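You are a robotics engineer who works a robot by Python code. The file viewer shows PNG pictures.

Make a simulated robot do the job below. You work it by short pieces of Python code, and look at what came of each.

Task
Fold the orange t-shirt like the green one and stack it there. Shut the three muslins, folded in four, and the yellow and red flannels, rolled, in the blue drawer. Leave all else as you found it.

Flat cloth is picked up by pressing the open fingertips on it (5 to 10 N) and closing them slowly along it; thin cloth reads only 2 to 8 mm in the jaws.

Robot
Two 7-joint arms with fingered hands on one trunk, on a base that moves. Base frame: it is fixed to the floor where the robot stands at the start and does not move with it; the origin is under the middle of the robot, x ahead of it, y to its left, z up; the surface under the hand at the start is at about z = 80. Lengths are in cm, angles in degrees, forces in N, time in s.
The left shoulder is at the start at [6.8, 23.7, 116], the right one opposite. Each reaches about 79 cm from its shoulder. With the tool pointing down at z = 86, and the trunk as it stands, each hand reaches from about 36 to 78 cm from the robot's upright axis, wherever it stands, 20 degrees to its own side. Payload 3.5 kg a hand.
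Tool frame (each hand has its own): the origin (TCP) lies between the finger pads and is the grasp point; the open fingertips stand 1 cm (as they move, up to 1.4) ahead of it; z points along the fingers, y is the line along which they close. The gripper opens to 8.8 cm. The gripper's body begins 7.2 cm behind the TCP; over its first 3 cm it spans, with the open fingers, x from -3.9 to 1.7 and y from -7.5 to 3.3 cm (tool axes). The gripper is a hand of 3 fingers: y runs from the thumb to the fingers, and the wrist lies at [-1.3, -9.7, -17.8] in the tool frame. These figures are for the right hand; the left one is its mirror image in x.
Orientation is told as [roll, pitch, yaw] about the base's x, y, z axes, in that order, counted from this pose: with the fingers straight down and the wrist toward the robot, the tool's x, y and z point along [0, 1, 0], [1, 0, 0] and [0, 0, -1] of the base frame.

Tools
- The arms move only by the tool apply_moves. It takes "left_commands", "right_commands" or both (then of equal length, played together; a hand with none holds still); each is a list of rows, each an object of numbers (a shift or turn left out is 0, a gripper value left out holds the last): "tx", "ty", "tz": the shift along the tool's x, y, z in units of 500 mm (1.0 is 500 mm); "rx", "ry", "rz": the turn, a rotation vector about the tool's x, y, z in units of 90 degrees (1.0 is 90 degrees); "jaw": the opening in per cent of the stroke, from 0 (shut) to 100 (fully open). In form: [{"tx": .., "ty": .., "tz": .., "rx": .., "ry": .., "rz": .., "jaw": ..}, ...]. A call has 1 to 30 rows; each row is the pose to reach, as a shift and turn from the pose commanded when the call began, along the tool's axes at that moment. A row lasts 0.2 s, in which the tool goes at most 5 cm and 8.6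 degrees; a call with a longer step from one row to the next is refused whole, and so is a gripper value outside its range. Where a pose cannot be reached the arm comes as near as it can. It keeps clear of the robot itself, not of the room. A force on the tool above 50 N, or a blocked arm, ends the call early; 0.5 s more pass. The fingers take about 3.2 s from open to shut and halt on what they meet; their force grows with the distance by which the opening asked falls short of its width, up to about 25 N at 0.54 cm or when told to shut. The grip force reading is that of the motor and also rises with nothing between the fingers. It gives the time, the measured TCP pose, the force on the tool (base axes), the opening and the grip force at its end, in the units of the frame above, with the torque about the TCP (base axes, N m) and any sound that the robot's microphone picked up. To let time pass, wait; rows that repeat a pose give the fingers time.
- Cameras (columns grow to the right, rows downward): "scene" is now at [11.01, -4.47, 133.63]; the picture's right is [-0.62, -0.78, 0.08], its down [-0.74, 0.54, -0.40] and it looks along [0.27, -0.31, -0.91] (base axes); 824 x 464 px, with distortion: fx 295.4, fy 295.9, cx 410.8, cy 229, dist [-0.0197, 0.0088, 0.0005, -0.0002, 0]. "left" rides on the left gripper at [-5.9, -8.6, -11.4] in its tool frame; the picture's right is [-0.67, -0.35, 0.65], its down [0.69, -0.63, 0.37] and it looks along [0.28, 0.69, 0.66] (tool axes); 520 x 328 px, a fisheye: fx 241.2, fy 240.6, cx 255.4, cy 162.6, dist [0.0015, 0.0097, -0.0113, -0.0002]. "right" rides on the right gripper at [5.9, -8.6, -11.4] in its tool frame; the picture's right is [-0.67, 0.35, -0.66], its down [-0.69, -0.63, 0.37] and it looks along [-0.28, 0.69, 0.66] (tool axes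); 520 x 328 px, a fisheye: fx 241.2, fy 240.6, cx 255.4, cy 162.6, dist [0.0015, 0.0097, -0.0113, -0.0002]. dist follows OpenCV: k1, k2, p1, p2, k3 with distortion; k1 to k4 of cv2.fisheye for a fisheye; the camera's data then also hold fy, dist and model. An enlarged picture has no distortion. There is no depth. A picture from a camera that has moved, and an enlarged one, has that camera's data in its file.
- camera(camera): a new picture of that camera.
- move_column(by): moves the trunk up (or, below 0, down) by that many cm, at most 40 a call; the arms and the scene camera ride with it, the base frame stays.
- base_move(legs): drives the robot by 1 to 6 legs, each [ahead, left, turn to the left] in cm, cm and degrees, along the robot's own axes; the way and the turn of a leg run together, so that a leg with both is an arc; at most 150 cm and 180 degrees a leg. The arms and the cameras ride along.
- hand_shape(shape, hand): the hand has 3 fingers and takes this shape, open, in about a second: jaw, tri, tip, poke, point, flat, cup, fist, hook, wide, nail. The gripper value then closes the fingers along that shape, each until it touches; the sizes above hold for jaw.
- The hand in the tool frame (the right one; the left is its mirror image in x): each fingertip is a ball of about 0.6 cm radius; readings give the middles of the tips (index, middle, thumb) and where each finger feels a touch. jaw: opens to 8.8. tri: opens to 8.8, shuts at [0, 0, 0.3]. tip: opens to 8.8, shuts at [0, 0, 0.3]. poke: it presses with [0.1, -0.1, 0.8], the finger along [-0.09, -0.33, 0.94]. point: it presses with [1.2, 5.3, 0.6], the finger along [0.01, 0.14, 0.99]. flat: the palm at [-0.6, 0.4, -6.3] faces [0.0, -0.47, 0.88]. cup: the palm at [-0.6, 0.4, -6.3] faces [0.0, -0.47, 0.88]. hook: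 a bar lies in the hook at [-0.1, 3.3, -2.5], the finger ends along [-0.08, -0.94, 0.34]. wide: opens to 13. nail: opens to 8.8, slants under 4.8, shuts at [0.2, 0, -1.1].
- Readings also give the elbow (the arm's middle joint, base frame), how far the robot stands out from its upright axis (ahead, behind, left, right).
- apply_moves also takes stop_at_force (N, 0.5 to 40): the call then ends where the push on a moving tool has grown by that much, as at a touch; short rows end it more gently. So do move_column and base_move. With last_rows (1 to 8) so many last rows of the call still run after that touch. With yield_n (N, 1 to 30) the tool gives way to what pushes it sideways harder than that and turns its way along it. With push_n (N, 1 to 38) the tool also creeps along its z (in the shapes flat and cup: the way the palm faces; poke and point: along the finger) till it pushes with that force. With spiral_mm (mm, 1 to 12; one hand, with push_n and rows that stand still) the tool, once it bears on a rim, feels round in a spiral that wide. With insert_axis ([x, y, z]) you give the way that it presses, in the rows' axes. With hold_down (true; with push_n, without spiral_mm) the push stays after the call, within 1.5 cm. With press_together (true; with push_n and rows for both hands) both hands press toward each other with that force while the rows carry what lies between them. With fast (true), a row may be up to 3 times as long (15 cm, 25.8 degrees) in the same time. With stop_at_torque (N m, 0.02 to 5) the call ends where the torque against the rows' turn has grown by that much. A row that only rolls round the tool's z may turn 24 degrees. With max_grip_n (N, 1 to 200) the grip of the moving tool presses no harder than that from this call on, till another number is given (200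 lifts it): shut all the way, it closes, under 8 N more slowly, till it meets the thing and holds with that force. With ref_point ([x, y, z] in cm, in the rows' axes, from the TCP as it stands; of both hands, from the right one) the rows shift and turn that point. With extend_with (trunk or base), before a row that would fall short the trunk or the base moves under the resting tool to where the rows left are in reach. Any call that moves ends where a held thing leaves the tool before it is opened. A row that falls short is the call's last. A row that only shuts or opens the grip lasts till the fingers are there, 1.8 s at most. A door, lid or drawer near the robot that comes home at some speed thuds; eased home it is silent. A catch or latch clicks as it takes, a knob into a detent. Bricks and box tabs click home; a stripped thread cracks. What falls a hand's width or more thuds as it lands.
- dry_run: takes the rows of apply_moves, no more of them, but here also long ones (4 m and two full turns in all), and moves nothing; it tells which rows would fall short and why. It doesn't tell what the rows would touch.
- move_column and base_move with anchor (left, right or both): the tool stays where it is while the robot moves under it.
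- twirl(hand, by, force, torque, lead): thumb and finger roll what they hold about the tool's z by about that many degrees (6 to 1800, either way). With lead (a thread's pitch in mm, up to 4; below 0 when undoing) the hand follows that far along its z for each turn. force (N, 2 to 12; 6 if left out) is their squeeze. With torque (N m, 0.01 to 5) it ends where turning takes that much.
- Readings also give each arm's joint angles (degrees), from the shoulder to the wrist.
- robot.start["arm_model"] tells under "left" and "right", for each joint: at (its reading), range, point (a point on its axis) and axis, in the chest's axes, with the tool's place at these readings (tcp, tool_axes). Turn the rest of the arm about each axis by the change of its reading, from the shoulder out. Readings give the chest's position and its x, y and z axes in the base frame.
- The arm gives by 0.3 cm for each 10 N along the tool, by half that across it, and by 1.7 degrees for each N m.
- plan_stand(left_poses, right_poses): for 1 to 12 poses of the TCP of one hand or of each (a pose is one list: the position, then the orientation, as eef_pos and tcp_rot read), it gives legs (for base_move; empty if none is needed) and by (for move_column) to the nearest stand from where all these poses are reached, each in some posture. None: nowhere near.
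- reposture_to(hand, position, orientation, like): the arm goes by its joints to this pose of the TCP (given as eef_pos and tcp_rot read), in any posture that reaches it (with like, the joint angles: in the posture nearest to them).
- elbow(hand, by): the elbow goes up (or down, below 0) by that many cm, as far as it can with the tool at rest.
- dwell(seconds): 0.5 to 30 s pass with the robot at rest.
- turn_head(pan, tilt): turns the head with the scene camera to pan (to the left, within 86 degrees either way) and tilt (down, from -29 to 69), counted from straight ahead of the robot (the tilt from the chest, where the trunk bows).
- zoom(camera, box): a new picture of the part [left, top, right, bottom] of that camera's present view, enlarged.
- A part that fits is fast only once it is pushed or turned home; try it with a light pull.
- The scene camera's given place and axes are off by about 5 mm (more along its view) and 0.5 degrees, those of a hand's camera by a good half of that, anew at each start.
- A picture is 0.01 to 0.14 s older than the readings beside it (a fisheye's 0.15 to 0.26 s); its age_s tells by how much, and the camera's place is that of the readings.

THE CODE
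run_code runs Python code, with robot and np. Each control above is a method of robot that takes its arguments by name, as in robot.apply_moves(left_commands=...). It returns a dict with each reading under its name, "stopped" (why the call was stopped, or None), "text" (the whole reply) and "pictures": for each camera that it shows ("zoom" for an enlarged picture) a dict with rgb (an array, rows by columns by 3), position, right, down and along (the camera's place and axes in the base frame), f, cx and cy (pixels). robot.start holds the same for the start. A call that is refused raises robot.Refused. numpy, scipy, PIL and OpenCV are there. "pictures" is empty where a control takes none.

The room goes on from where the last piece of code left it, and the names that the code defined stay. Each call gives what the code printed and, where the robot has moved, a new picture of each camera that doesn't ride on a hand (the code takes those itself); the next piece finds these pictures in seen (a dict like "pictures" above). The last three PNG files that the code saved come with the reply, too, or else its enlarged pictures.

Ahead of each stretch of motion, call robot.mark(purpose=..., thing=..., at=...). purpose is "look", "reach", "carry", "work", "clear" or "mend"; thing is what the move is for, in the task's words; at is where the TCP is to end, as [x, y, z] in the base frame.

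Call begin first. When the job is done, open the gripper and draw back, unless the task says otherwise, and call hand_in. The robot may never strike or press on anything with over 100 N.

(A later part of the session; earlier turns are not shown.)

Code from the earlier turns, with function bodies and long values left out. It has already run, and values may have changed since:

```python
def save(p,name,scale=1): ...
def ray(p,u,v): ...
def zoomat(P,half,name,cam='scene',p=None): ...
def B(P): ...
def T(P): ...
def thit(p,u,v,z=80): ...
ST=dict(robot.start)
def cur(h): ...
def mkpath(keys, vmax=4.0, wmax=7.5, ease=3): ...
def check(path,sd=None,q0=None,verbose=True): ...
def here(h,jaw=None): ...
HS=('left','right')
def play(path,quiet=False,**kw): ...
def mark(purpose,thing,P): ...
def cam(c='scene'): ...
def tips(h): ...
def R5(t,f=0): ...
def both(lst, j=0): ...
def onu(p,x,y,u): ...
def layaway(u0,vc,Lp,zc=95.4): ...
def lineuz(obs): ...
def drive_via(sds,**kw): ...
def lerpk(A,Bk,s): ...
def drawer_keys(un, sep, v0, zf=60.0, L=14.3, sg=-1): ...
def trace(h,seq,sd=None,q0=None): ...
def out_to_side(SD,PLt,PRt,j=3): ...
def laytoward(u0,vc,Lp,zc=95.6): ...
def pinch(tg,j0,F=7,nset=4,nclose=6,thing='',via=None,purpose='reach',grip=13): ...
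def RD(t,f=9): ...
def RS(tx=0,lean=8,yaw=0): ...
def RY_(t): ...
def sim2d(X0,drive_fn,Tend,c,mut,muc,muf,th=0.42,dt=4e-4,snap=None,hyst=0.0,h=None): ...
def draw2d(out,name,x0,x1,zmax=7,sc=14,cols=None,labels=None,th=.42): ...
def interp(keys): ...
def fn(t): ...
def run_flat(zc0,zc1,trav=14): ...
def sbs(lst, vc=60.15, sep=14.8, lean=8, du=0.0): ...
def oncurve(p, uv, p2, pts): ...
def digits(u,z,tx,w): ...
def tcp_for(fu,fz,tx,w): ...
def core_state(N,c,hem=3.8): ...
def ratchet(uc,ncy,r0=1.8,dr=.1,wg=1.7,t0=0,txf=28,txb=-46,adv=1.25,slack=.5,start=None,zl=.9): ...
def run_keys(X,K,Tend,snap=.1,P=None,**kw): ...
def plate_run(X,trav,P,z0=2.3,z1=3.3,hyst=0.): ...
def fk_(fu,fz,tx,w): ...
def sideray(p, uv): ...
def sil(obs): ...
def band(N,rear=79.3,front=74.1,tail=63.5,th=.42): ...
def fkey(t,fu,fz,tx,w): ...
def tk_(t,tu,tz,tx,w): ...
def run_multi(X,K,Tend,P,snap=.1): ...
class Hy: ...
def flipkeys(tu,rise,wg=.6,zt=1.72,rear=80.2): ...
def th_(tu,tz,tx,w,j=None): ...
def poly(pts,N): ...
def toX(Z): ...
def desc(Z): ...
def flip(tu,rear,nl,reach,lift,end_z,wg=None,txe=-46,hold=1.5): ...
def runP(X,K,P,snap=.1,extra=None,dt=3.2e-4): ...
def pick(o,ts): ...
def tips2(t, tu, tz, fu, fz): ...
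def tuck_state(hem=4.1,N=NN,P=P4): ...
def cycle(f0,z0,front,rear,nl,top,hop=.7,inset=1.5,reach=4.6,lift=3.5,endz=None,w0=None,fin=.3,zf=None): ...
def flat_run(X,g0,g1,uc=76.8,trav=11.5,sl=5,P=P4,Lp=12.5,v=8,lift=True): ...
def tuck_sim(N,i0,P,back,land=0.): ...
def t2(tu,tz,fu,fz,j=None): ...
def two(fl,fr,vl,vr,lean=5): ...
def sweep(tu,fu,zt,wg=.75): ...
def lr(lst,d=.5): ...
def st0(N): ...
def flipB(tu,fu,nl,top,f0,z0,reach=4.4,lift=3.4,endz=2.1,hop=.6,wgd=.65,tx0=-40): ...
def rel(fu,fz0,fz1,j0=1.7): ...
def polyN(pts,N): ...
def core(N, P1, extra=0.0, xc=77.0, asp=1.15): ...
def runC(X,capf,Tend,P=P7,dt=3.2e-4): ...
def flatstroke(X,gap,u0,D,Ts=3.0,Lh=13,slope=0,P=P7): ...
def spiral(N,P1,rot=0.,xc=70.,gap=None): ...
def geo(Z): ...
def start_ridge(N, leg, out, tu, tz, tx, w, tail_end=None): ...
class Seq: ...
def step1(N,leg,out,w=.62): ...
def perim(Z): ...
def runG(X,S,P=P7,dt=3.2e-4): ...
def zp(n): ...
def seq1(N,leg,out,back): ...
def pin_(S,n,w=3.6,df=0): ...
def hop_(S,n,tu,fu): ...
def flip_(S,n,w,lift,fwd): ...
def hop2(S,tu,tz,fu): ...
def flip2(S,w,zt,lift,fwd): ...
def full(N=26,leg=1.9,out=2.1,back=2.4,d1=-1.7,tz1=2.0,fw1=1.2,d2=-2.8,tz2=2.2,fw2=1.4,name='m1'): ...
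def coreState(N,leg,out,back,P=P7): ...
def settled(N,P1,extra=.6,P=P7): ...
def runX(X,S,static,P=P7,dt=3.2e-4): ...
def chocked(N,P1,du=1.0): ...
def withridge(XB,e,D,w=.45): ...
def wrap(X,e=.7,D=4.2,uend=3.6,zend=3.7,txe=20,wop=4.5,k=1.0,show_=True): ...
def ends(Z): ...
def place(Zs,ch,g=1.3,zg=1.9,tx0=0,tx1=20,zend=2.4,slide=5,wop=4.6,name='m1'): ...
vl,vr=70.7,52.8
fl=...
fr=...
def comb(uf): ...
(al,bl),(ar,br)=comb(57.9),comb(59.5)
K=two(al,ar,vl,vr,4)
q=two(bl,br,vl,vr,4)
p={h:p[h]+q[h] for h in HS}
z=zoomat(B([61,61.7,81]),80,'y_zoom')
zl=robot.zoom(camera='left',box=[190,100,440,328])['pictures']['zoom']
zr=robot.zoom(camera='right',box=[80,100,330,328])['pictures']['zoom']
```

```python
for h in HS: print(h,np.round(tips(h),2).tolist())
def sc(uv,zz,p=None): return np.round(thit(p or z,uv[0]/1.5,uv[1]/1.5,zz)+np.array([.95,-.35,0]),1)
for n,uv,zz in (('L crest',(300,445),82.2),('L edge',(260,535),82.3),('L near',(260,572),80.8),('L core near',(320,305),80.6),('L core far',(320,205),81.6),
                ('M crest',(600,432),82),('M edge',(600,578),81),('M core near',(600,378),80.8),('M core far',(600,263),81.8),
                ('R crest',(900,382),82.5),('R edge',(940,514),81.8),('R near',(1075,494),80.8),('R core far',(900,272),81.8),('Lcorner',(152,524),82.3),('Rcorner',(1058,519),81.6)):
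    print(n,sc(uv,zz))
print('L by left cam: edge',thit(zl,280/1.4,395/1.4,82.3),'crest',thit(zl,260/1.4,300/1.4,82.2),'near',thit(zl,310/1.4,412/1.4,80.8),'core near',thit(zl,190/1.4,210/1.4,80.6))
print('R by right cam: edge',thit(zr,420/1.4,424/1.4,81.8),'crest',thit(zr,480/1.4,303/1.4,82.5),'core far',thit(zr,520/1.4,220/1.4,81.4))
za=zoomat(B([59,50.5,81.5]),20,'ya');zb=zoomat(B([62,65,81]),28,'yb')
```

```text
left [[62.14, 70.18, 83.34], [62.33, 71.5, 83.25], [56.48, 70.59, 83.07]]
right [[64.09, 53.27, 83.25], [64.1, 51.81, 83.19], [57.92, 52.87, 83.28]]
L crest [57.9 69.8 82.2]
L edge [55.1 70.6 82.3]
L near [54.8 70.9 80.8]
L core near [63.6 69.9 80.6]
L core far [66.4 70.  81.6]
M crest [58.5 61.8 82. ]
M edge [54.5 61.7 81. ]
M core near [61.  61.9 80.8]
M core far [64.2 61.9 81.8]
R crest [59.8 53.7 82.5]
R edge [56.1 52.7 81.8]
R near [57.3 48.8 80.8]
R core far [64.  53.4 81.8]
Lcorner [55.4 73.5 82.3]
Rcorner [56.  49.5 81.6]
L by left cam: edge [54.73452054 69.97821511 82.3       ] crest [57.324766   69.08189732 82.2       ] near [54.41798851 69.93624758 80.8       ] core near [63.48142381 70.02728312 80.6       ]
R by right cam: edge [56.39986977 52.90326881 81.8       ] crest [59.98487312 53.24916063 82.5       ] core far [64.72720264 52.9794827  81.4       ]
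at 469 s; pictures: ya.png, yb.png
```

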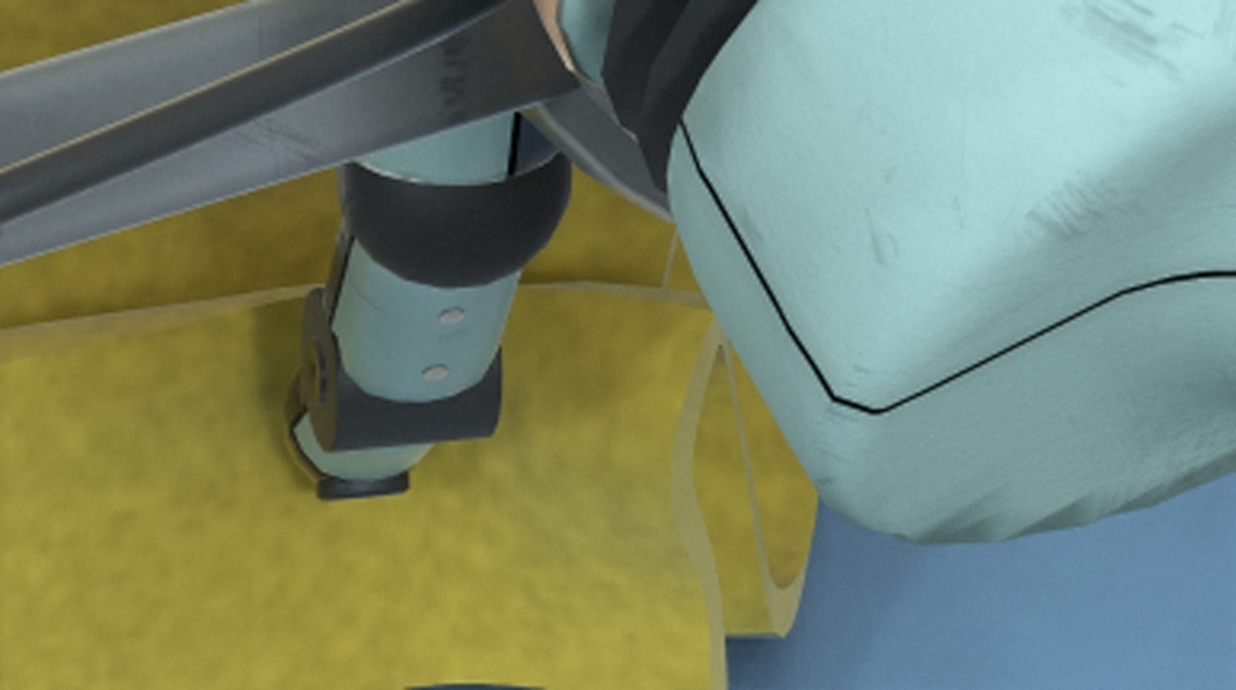

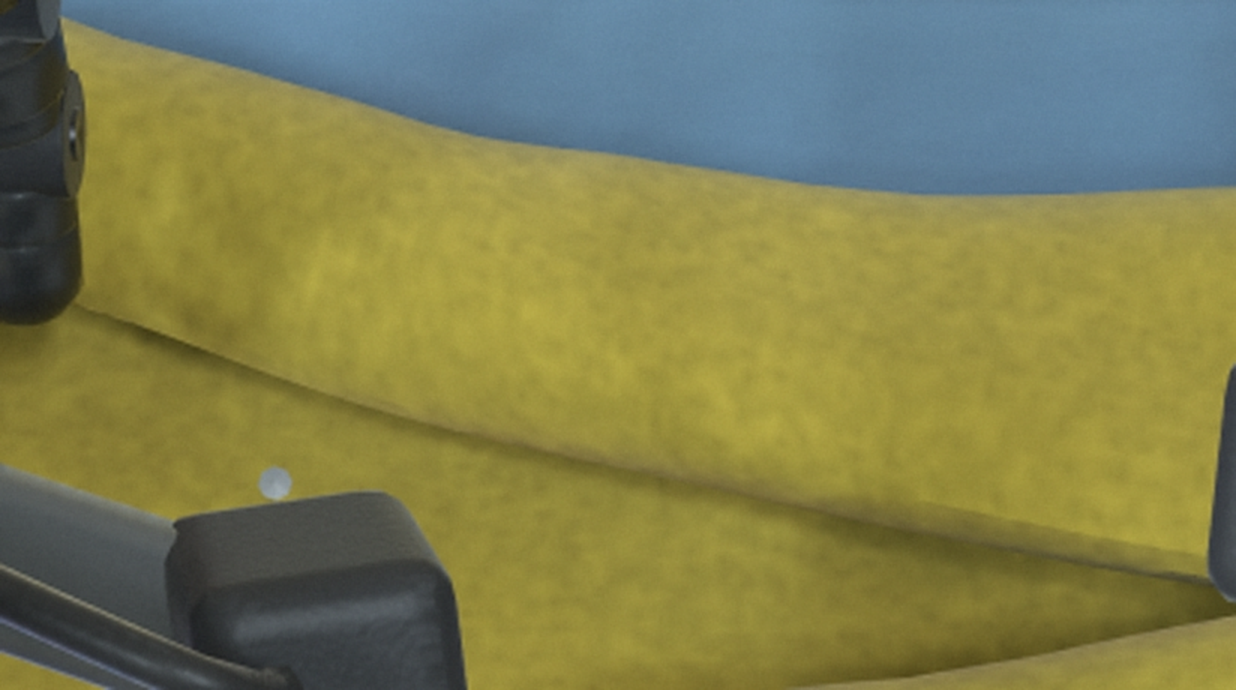

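```python
def stroke(t0,fu,fz,near,dmax):
    pre=[t2(t0,82.7,(fu+t0+5.6)/2,83.0),t2(t0,82.3,fu,82.4),t2(t0,81.55,fu,fz)]
    post=[]
    for d in np.arange(fu-t0+.5,dmax+.01,.5):
        tu=fu-d;a=np.clip((near+.2-tu)/2.2,0,1);post.append(t2(tu,81.55-.6*a,fu,fz))
    return pre,post
(al,bl),(ar,br)=stroke(56.3,59.2,80.92,54.0,9.9),stroke(58.2,61.2,81.45,56.3,10.0)
print(len(bl),len(br),np.round(bl[-1],1),np.round(br[-1],1))
n=min(len(bl),len(br));bl=bl[:n];br=br[:n]
def closein(h,a):
    u,z_,tx,w=a[1];P,R=cur(h);w0=ST[h+'_opening']
    return [(P[0]+(u-P[0])*s,P[2]+(z_-P[2])*s*s,tx*s-2*(1-s),w0+(w-w0)*s) for s in np.arange(1,7)/6]
fl=closein('left',al)+[al[2]]+bl;fr=closein('right',ar)+[ar[2]]+br
for f in (fl,fr):
    u,z_,tx,w=f[-1];f+=[(u,z_+.9,tx,w),(u,z_+2.0,tx/2,w-.4)]
p=two(fl,fr,70.6,52.8,4);print(np.round(fl,1));check(p);print({h:[j['range'] for j in robot.start['arm_model'][h]['joints']] if 'joints' in robot.start['arm_model'][h] else list(robot.start['arm_model'][h]) for h in HS})
```

```text
14 14 [54.3 81.   0.2  8.7] [56.2 81.3 -2.9  8.8]
[[59.1 83.5 -2.   4.1]
 [58.8 83.4 -2.   3.6]
 [58.6 83.3 -2.   3.1]
 [58.3 83.1 -2.   2.7]
 [58.  82.9 -2.   2.2]
 [57.7 82.6 -2.   1.7]
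 [57.8 81.5 12.3  1.8]
 [57.5 81.5 10.5  2.3]
 [57.3 81.5  9.2  2.8]
 [57.  81.5  8.1  3.2]
 [56.8 81.4  7.3  3.7]
 [56.5 81.4  5.5  4.2]
 [56.3 81.3  3.7  4.7]
 [56.  81.2  2.2  5.2]
 [55.8 81.1  0.9  5.7]
 [55.5 81.1  0.2  6.2]
 [55.3 81.1  0.2  6.7]
 [55.  81.1  0.2  7.2]
 [54.8 81.1  0.2  7.7]
 [54.5 81.   0.2  8.2]
 [54.3 81.   0.2  8.7]
 [54.3 81.9  0.2  8.7]
 [54.3 83.   0.1  8.3]]
N 23 err {'left': (np.float64(0.02), 9), 'right': (np.float64(0.01), 14)} gap 3.1 8 low 90.2 jump 18 {'left': [53.0, 47.0, -67.0, 125.0, 54.0, -101.0, 118.0], 'right': [66.0, 47.0, -80.0, 121.0, 54.0, -96.0, 126.0]}
{'left': ['at', 'range', 'point', 'axis', 'slides', 'tcp', 'tool_axes'], 'right': ['at', 'range', 'point', 'axis', 'slides', 'tcp', 'tool_axes']}
at 469 s; pictures: none, as the robot has not moved
```

```python
def closein(h,t0,fu,fz):
    tp=tips(h);a=np.array([tp[2,0],tp[2,2],tp[:2,0].mean(),tp[:2,2].mean()]);out=[]
    for s,dz,df in zip(np.arange(1,8)/7,(0,0,.05,.15,.35,.7,1),(0,0,.05,.2,.45,.75,1)):
        su=min(1,s*7/6);out.append(t2(a[0]+(t0-a[0])*su,a[1]+(81.55-a[1])*dz,a[2]+(fu-a[2])*su,a[3]+(fz-a[3])*df))
    return out
fl=closein('left',56.3,59.2,80.92)+bl;fr=closein('right',58.2,61.2,81.45)+br
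for f in (fl,fr):
    u,z_,tx,w=f[-1];f+=[(u,z_+.9,tx,w),(u,z_+2.0,tx/2,w-.4)]
p=two(fl,fr,70.6,52.8,4);print(np.round(fl[:8],1).tolist())
mark('mend','yellow flannel',[55.3,61.7,83]);play(p)
z=zoomat(B([57,61.7,81]),85,'y_zoom')
zl=robot.zoom(camera='left',box=[190,100,440,328])['pictures']['zoom'];save(zl,'zl',1.4)
zr=robot.zoom(camera='right',box=[80,100,330,328])['pictures']['zoom'];save(zr,'zr',1.4)
```

```text
[[59.1, 83.4, -2.4, 4.1], [58.8, 83.4, -2.6, 3.6], [58.5, 83.3, -2.4, 3.1], [58.3, 83.1, 0.4, 2.7], [58.0, 82.6, 5.3, 2.2], [57.8, 82.0, 9.6, 1.7], [57.8, 81.5, 12.3, 1.8], [57.5, 81.5, 10.5, 2.3]]
t473.8 l P[54.33 70.57 83.02] rpy[-4.  0. -0.] F[ 0.9  1.6 -1.9] open 8.12 grip 0.2 q[53, 47, -67, 125, 54, -101, 118]
t473.8 r P[56.15 52.83 83.31] rpy[ 4. -1.  0.] F[-0.3 -0.5 -0.9] open 8.2 grip 0.1 q[66, 46, -79, 121, 55, -96, 126]
at 474 s; pictures: scene, y_zoom.png, zl.png, zr.png
```

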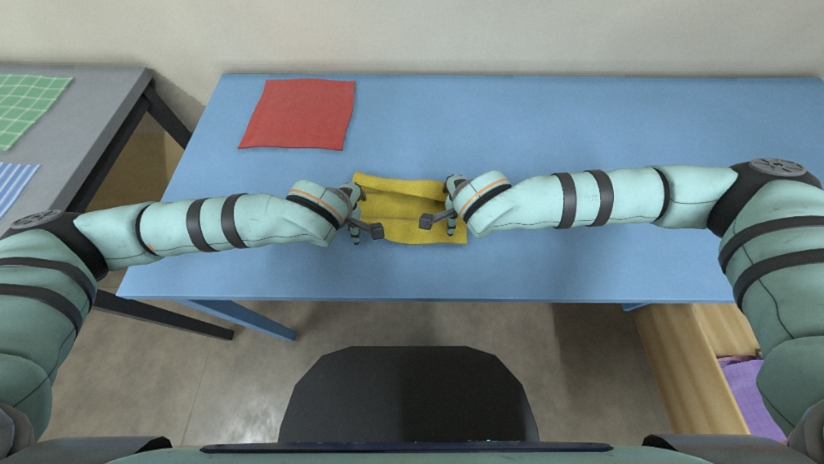

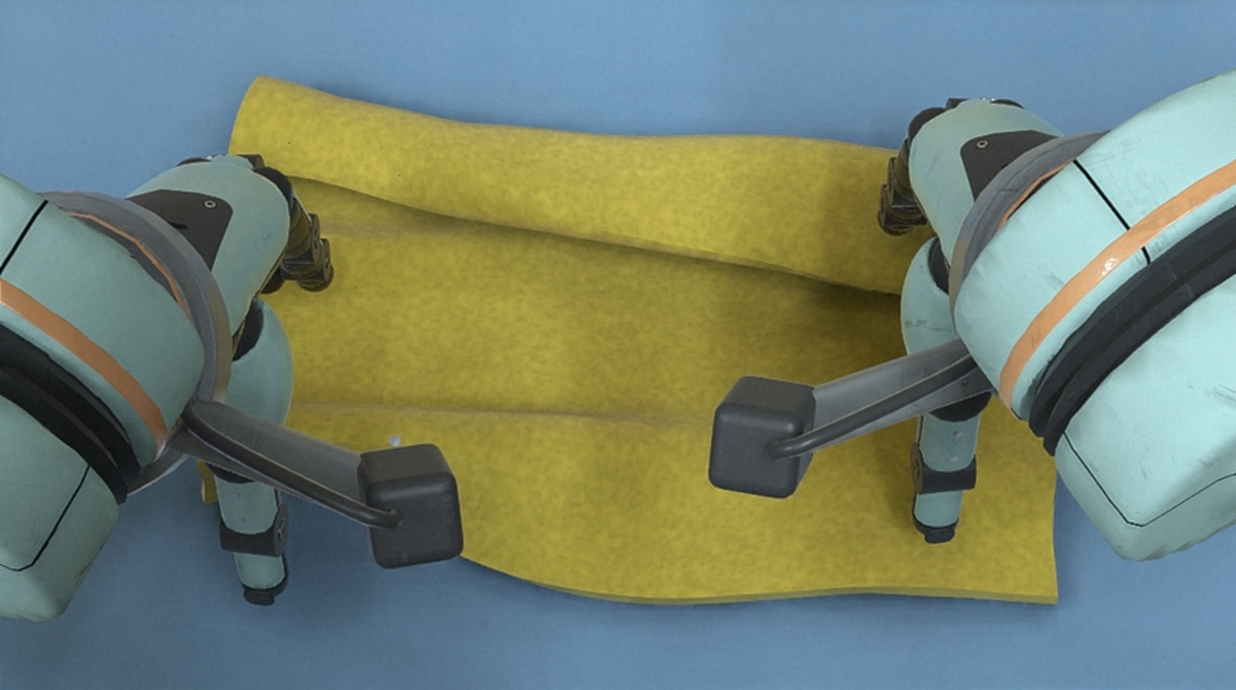

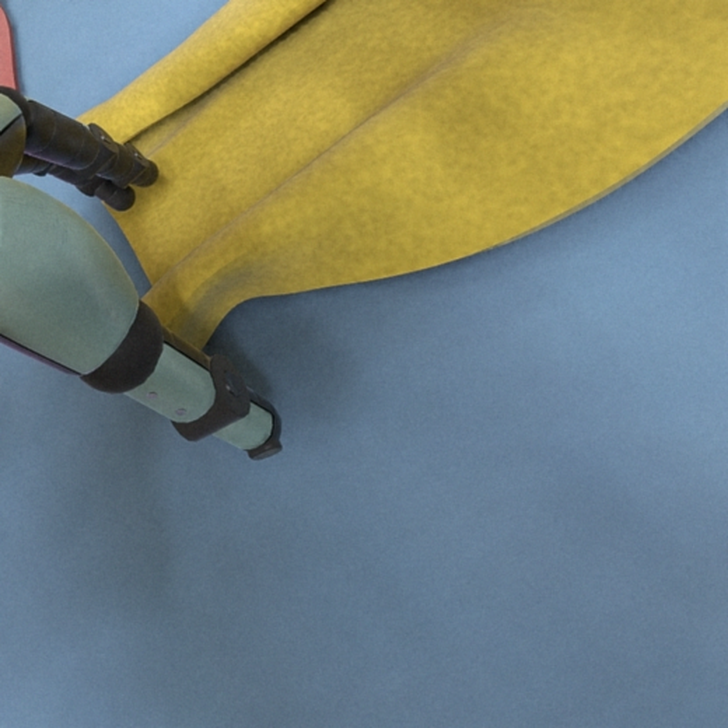

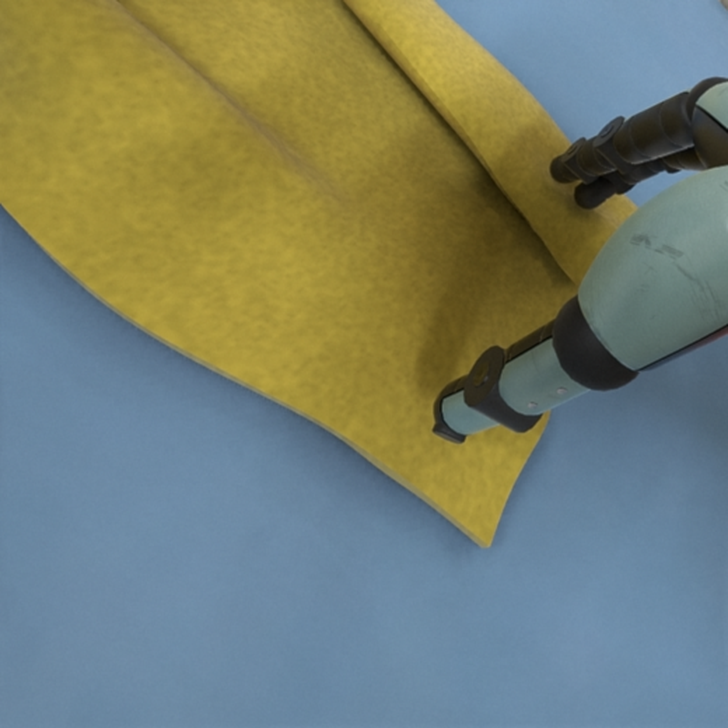

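```python
za=zoomat(B([54,70.5,81]),30,'ya')
zl=robot.zoom(camera='left',box=[215,150,345,270])['pictures']['zoom'];save(zl,'zl',1.6)
zr=robot.zoom(camera='right',box=[0,60,200,250])['pictures']['zoom'];save(zr,'zr',1.6)
for h in HS: print(h,np.round(tips(h),2).tolist())
for n,uv,zz in (('edge M',(620,603),80.1),('edge',(480,568),80.3),('edge',(760,602),80.1),('R edge',(935,598),80.1),('Rcorner',(1057,603),80.1),('ridge',(300,405),81.5),('ridge',(500,412),81),('Lcorner',(205,502),80.5),('core near R',(890,295),80.6)):
    print(n,sc(uv,zz))
```

```text
left [[59.07, 70.08, 82.8], [59.19, 71.43, 82.59], [49.46, 70.54, 82.84]]
right [[60.87, 53.34, 83.11], [60.89, 51.98, 82.89], [51.16, 52.89, 83.03]]
edge M [50.1 61.2 80.1]
edge [51.1 65.1 80.3]
edge [50.2 57.3 80.1]
R edge [50.3 52.4 80.1]
Rcorner [50.2 49.1 80.1]
ridge [55.6 70.3 81.5]
ridge [55.7 64.7 81. ]
Lcorner [53.  72.9 80.5]
core near R [60.  53.3 80.6]
at 474 s; pictures: ya.png, zl.png, zr.png
```

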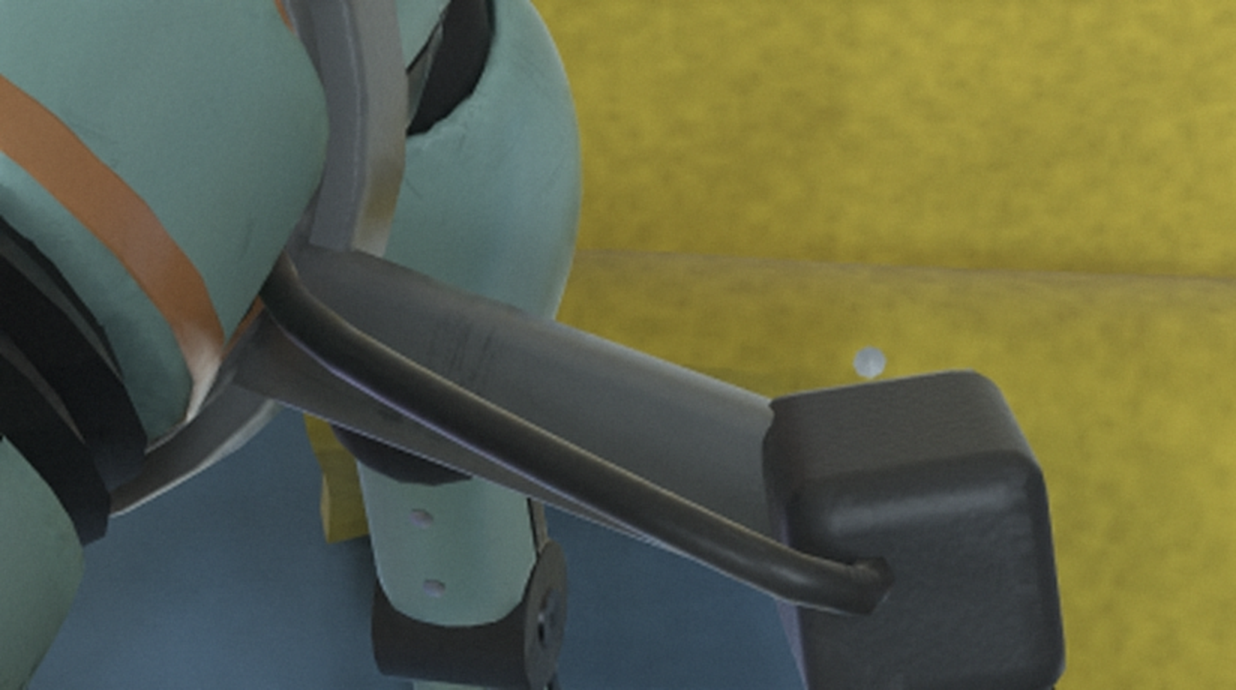

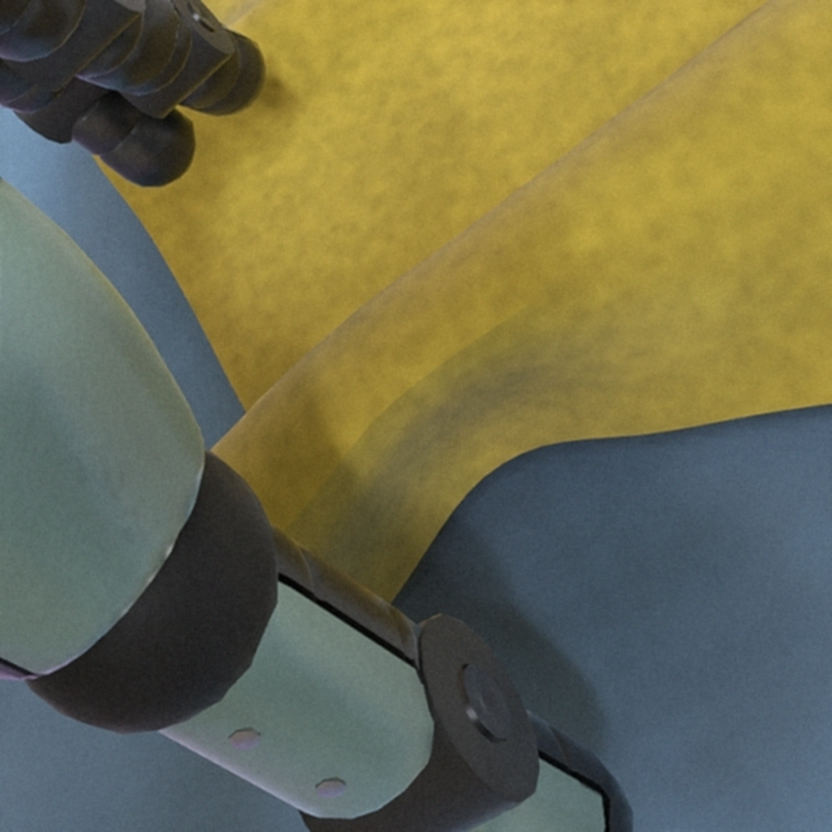

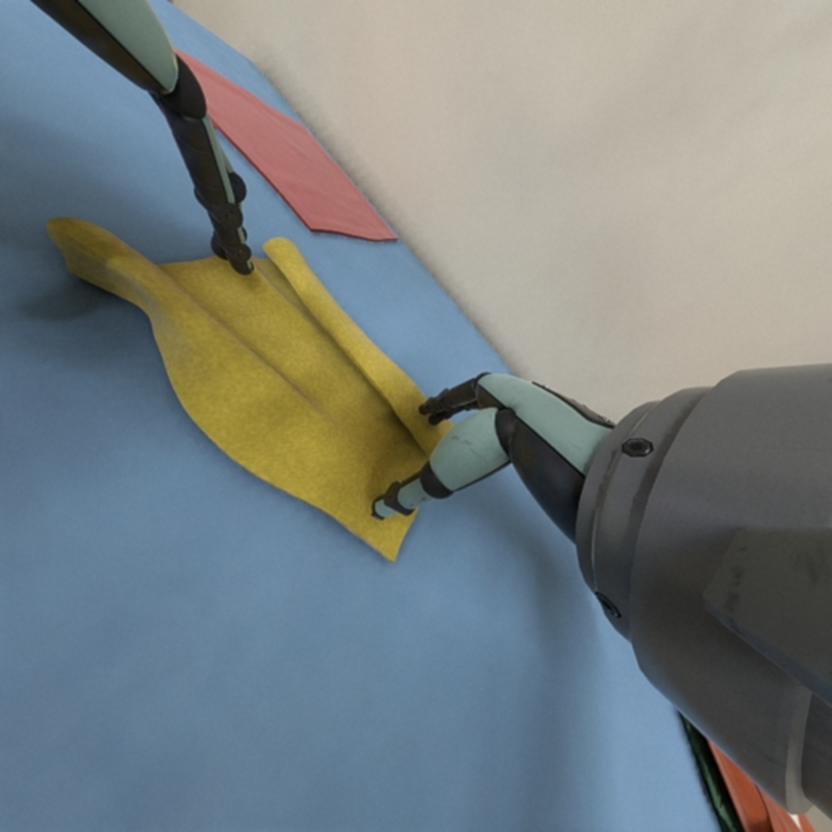

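```python
print(T(zl['position']),T(zr['position']))
for uv in ((395,598),(450,512),(520,455),(600,438),(830,405)): print('edge',uv,np.round(thit(zl,uv[0]/1.6,uv[1]/1.6,80.2),1))
sR=np.array([(48,225),(75,218),(110,232),(160,268),(220,322),(290,383)])/1.6
for uv in ((215,447),(300,355),(400,280),(520,190),(650,92)): print('top',uv,oncurve(zl,np.array(uv)/1.6,zr,sR),oncurve(zl,np.array(uv)/1.6,za,np.array([(300,245),(580,252),(900,268),(1236,280)])/1.5))
eR=np.array([(68,272),(110,292),(147,313),(165,370),(200,430),(260,478)])/1.6
for uv in ((395,598),(450,512),(520,455),(600,438),(830,405)): print('edge3',uv,oncurve(zl,np.array(uv)/1.6,zr,eR))
for uv in ((100,162),(170,268),(243,410)): print('side',np.round(thit(zl,uv[0]/1.6,uv[1]/1.6,80.4),1))
print('R edge',[np.round(thit(zr,a/1.6,b/1.6,80.1),1) for a,b in ((394,562),(360,538),(320,510),(260,478))],'side',np.round(thit(zr,418/1.6,512/1.6,80.3),1))
```

```text
[45.72657976 65.55864858 94.88      ] [47.41311699 57.82019316 94.99      ]
edge (395, 598) [52.9 72.2 80.2]
edge (450, 512) [53.3 71.  80.2]
edge (520, 455) [53.3 69.9 80.2]
edge (600, 438) [52.9 69.  80.2]
edge (830, 405) [51.6 66.8 80.2]
top (215, 447) (array([60.2, 76.6, 74.7]), np.float64(0.1)) (array([52.9, 71. , 84.9]), np.float64(1.1))
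top (300, 355) (array([52.3, 69.4, 85.9]), np.float64(0.0)) (array([52. , 69.2, 86.3]), np.float64(0.8))
top (400, 280) (array([57.8, 70.7, 78.2]), np.float64(0.1)) (array([52.1, 68.2, 86.2]), np.float64(0.9))
top (520, 190) (array([58.1, 68.5, 77.5]), np.float64(0.2)) (array([52. , 67.1, 86.1]), np.float64(0.8))
top (650, 92) (array([58. , 66.1, 77.5]), np.float64(0.2)) (array([52.3, 65.8, 85.6]), np.float64(1.6))
edge3 (395, 598) (array([56.3, 75.3, 73.2]), np.float64(0.3))
edge3 (450, 512) (array([54.7, 72. , 77.5]), np.float64(0.3))
edge3 (520, 455) (array([53.7, 70.1, 79.5]), np.float64(0.2))
edge3 (600, 438) (array([53.1, 69.1, 79.7]), np.float64(0.1))
edge3 (830, 405) (array([52. , 66.8, 79.4]), np.float64(0.3))
side [62.  73.4 80.4]
side [59.1 73.  80.4]
side [56.3 72.9 80.4]
R edge [array([50.3, 48.6, 80.1]), array([50.4, 51.8, 80.1]), array([50.5, 55.2, 80.1]), array([50.2, 59.2, 80.1])] side [54.3 48.1 80.3]
at 474 s; pictures: none, as the robot has not moved
```

```python
def atv(p,uv,v):
    o_=T(p['position']);d=T(np.array(p['position'])+ray(p,*uv))-o_;return np.round(o_+d*(v-o_[1])/d[1],1)
for uv in ((48,225),(60,217),(80,219),(110,232),(135,252),(160,268),(57,245),(68,272)): print(uv,[atv(zr,np.array(uv)/1.6,v).tolist() for v in (72.8,73.4)])
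zr2=robot.zoom(camera='right',box=[10,100,110,200])['pictures']['zoom'];save(zr2,'zr',1.6)
```

```text
(48, 225) [[53.2, 72.8, 83.0], [53.4, 73.4, 82.5]]
(60, 217) [[53.6, 72.8, 83.4], [53.9, 73.4, 82.9]]
(80, 219) [[54.2, 72.8, 83.3], [54.4, 73.4, 82.9]]
(110, 232) [[55.0, 72.8, 82.8], [55.3, 73.4, 82.3]]
(135, 252) [[55.6, 72.8, 81.8], [56.0, 73.4, 81.2]]
(160, 268) [[56.5, 72.8, 80.7], [56.9, 73.4, 80.1]]
(57, 245) [[53.1, 72.8, 82.1], [53.3, 73.4, 81.6]]
(68, 272) [[52.9, 72.8, 80.8], [53.1, 73.4, 80.2]]
at 474 s; pictures: zr.png
```

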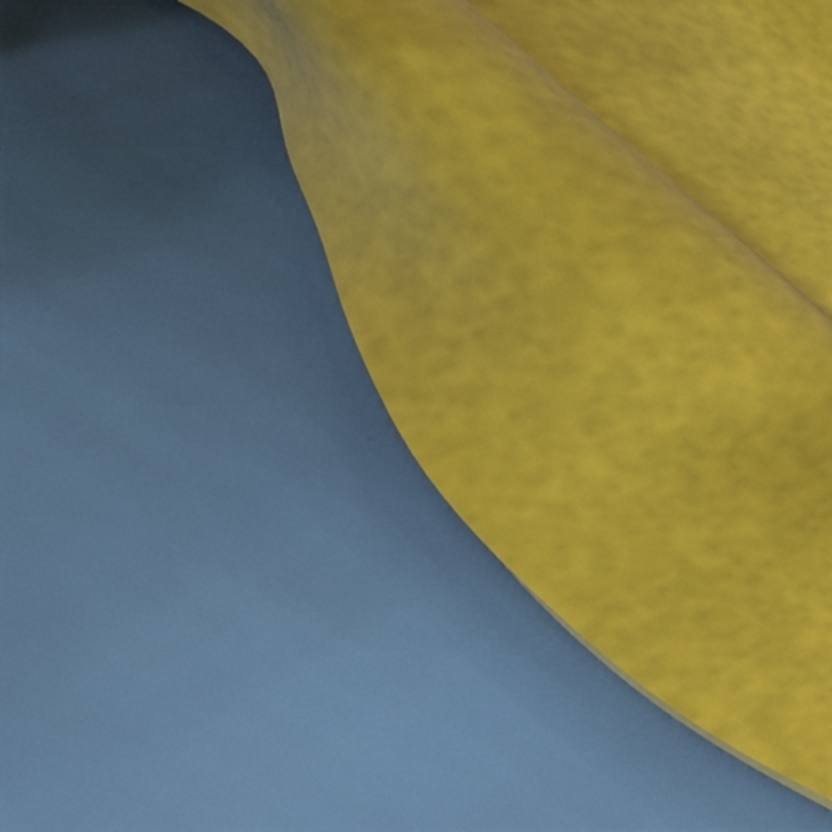

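```python
vl,vr=70.2,51.5
zf=80.72
L0=[t2(51.3,83.2,58.9,82.6),t2(52.35,82.6,58.8,81.7),t2(52.35,81.9,58.8,zf)]
R0_=[t2(51.1,82.7,59.2,82.8),t2(51.0,81.7,58.4,81.7),t2(51.0,zf,58.4,zf)]
K=two(L0,R0_,vl,vr,4);p=mkpath({h:[here(h)]+K[h] for h in HS},vmax=.75,wmax=4,ease=2)
fl=[];fr=[]
for s in np.arange(1,13)/12:
    d=6.45+(1.7-6.45)*s;a=np.clip((3.3-d)/1.6,0,1);fl.append(t2(52.35,81.9,52.35+d,zf+a*(81.75-zf)))
    d=7.4+(1.7-7.4)*s;fr.append(t2(51.0,zf+.06*s,51.0+d,zf+.06*s))
for f in (fl,fr):
    u,z_,tx,w=f[-1];f[-1]=(u,z_,tx,.2);f+=[(u,z_,tx,0)]*2
fl+=[(53.2,82.7,2,0),(53.3,83.8,0,0),(53.4,85.0,0,0)];fr+=[(51.9,81.9,0,0),(52.4,83.4,0,0),(53.0,85.0,0,0)]
q=two(fl,fr,vl,vr,4);pp={h:p[h]+q[h] for h in HS};print(len(p['left']),np.round(fl,1).tolist());check(pp)
```

```text
7 [[55.4, 81.5, 11.0, 5.0], [55.2, 81.5, 11.8, 4.6], [55.0, 81.5, 12.6, 4.2], [54.8, 81.5, 13.6, 3.8], [54.6, 81.5, 14.8, 3.4], [54.5, 81.5, 16.1, 3.0], [54.3, 81.5, 17.8, 2.7], [54.1, 81.5, 19.6, 2.3], [53.9, 81.7, 17.6, 1.8], [53.7, 81.8, 14.8, 1.4], [53.5, 82.0, 10.9, 0.9], [53.2, 82.1, 5.0, 0.2], [53.2, 82.1, 5.0, 0.0], [53.2, 82.1, 5.0, 0.0], [53.2, 82.7, 2.0, 0.0], [53.3, 83.8, 0.0, 0.0], [53.4, 85.0, 0.0, 0.0]]
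N 24 err {'left': (np.float64(0.02), 22), 'right': (np.float64(0.01), 5)} gap 3.3 0 low 90.4 jump 8 {'left': [55.0, 47.0, -67.0, 128.0, 58.0, -106.0, 121.0], 'right': [65.0, 50.0, -78.0, 129.0, 58.0, -101.0, 130.0]}
at 474 s; pictures: none, as the robot has not moved
```

```python
mark('reach','yellow flannel',[53.2,60.9,85]);play(pp,max_grip_n=13)
z=zoomat(B([55,61,82]),85,'y_zoom')
zl=robot.zoom(camera='left',box=[190,100,440,328])['pictures']['zoom'];save(zl,'zl',1.4)
zr=robot.zoom(camera='right',box=[80,100,330,328])['pictures']['zoom'];save(zr,'zr',1.4)
```

```text
t479.5 l P[53.37 70.19 84.99] rpy[-4.  0.  0.] F[ 1.3  0.5 -1.8] open 0.97 grip 13.3 q[55, 48, -67, 129, 58, -106, 122]
t479.5 r P[52.98 51.49 85.04] rpy[ 4.  0. -0.] F[ 0.6 -0.  -1.1] open 1.1 grip 13.1 q[66, 50, -79, 130, 59, -102, 131]
at 480 s; pictures: scene, y_zoom.png, zl.png, zr.png
```

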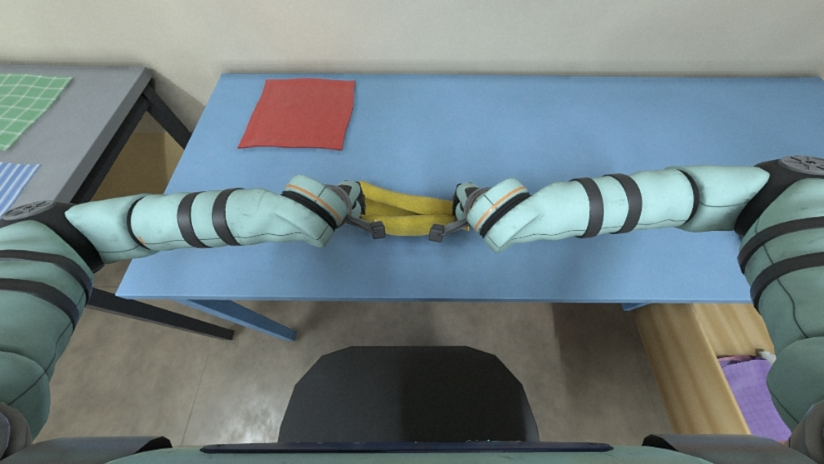

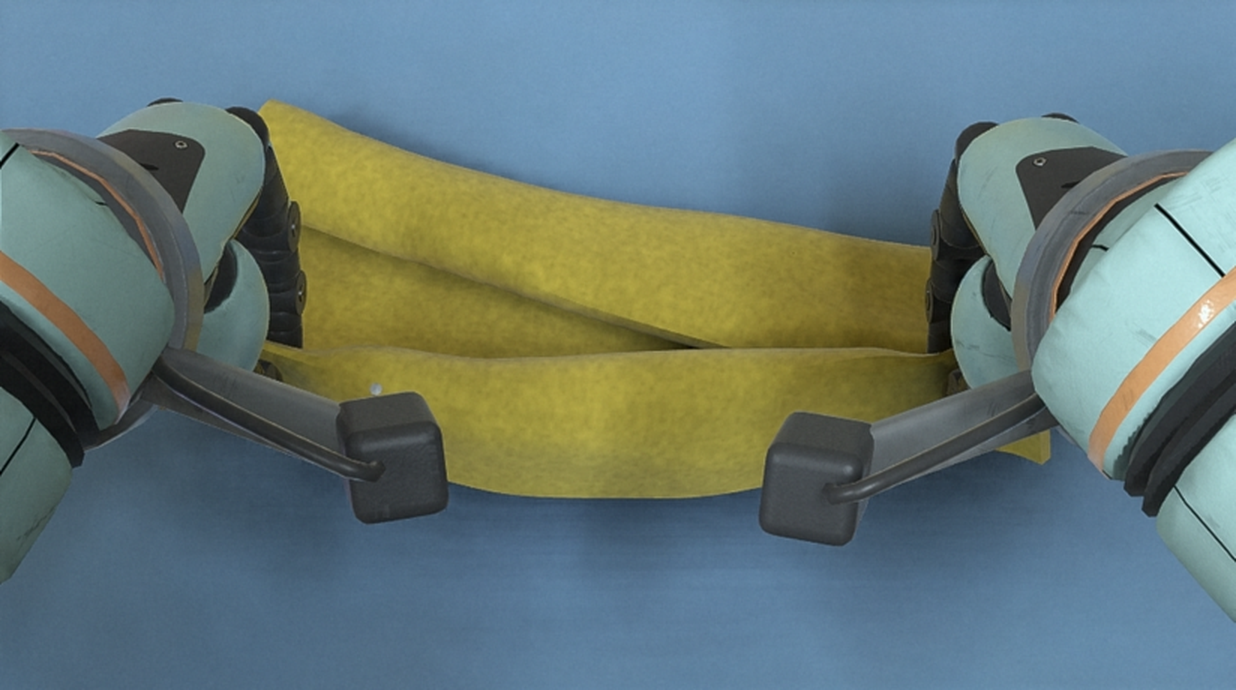

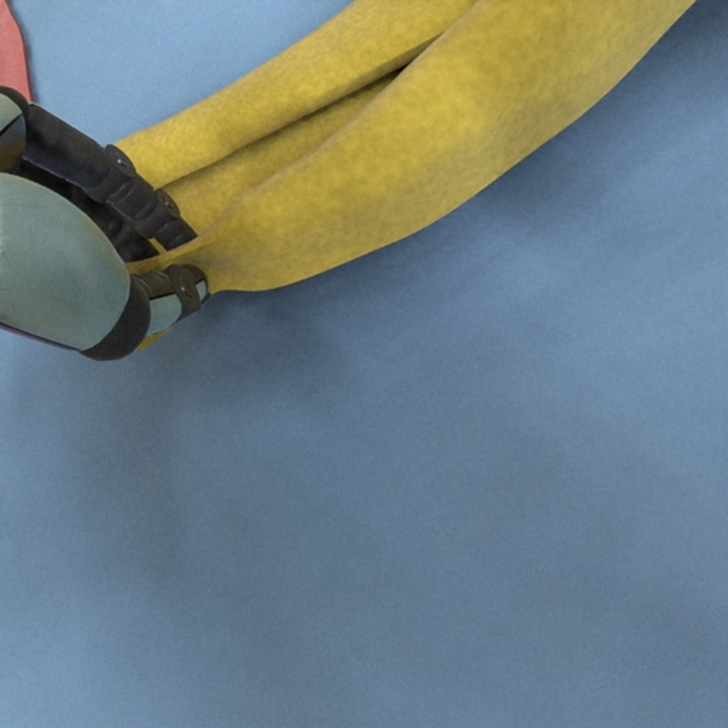

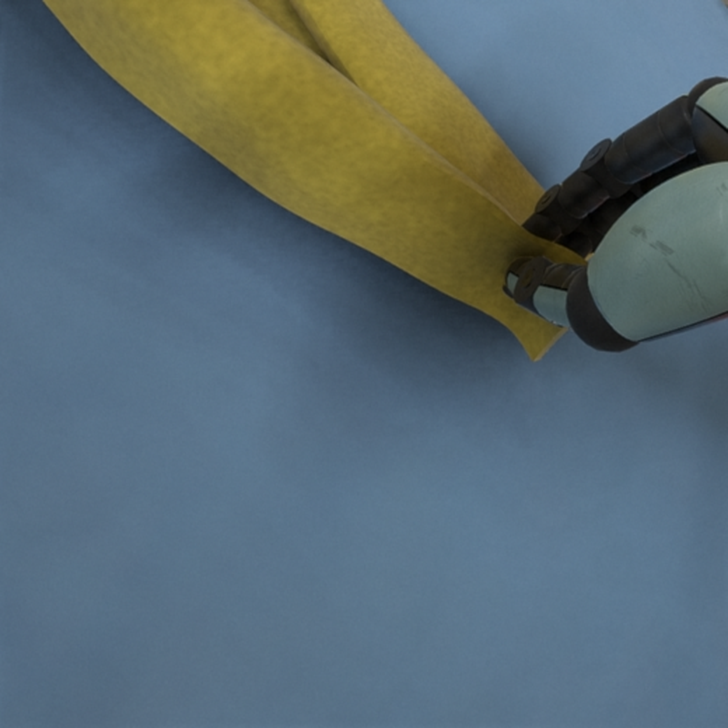

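```python
vl,vr=70.3,51.4
ks=[(55.5,90,-5,0),(58.5,97,-14,0),(60,103.0,-22,0)]
K=two(ks,ks,vl,vr,4);p=mkpath({h:[here(h,0)]+K[h] for h in HS},vmax=2.6,ease=2);q,e,g=check(p)
if e<.2:
    mark('work','yellow flannel',[60,60.9,103]);play(p)
    z=zoomat(B([60,61,94]),120,'y_zoom')
    pl=cam('left');pr=cam('right');save(pl,'y_left',2);save(pr,'y_right',2)
```

```text
N 9 err {'left': (np.float64(0.02), 0), 'right': (np.float64(0.02), 0)} gap 4.0 0 low 95.4 jump 2 {'left': [71.0, 52.0, -56.0, 134.0, 65.0, -117.0, 124.0], 'right': [82.0, 57.0, -68.0, 134.0, 65.0, -110.0, 131.0]}
t481.9 l P[ 60.01  70.38 103.05] rpy[ -4. -22.   0.] F[ 1.   2.1 -3.1] open 0.7 grip 13.2 q[71, 52, -55, 135, 65, -117, 124]
t481.9 r P[ 60.02  51.36 102.94] rpy[  4. -22.   0.] F[ 0.6 -2.2 -1.5] open 0.9 grip 12.6 q[82, 57, -68, 135, 65, -112, 132]
at 484 s; pictures: scene, y_zoom.png, y_left.png, y_right.png
```

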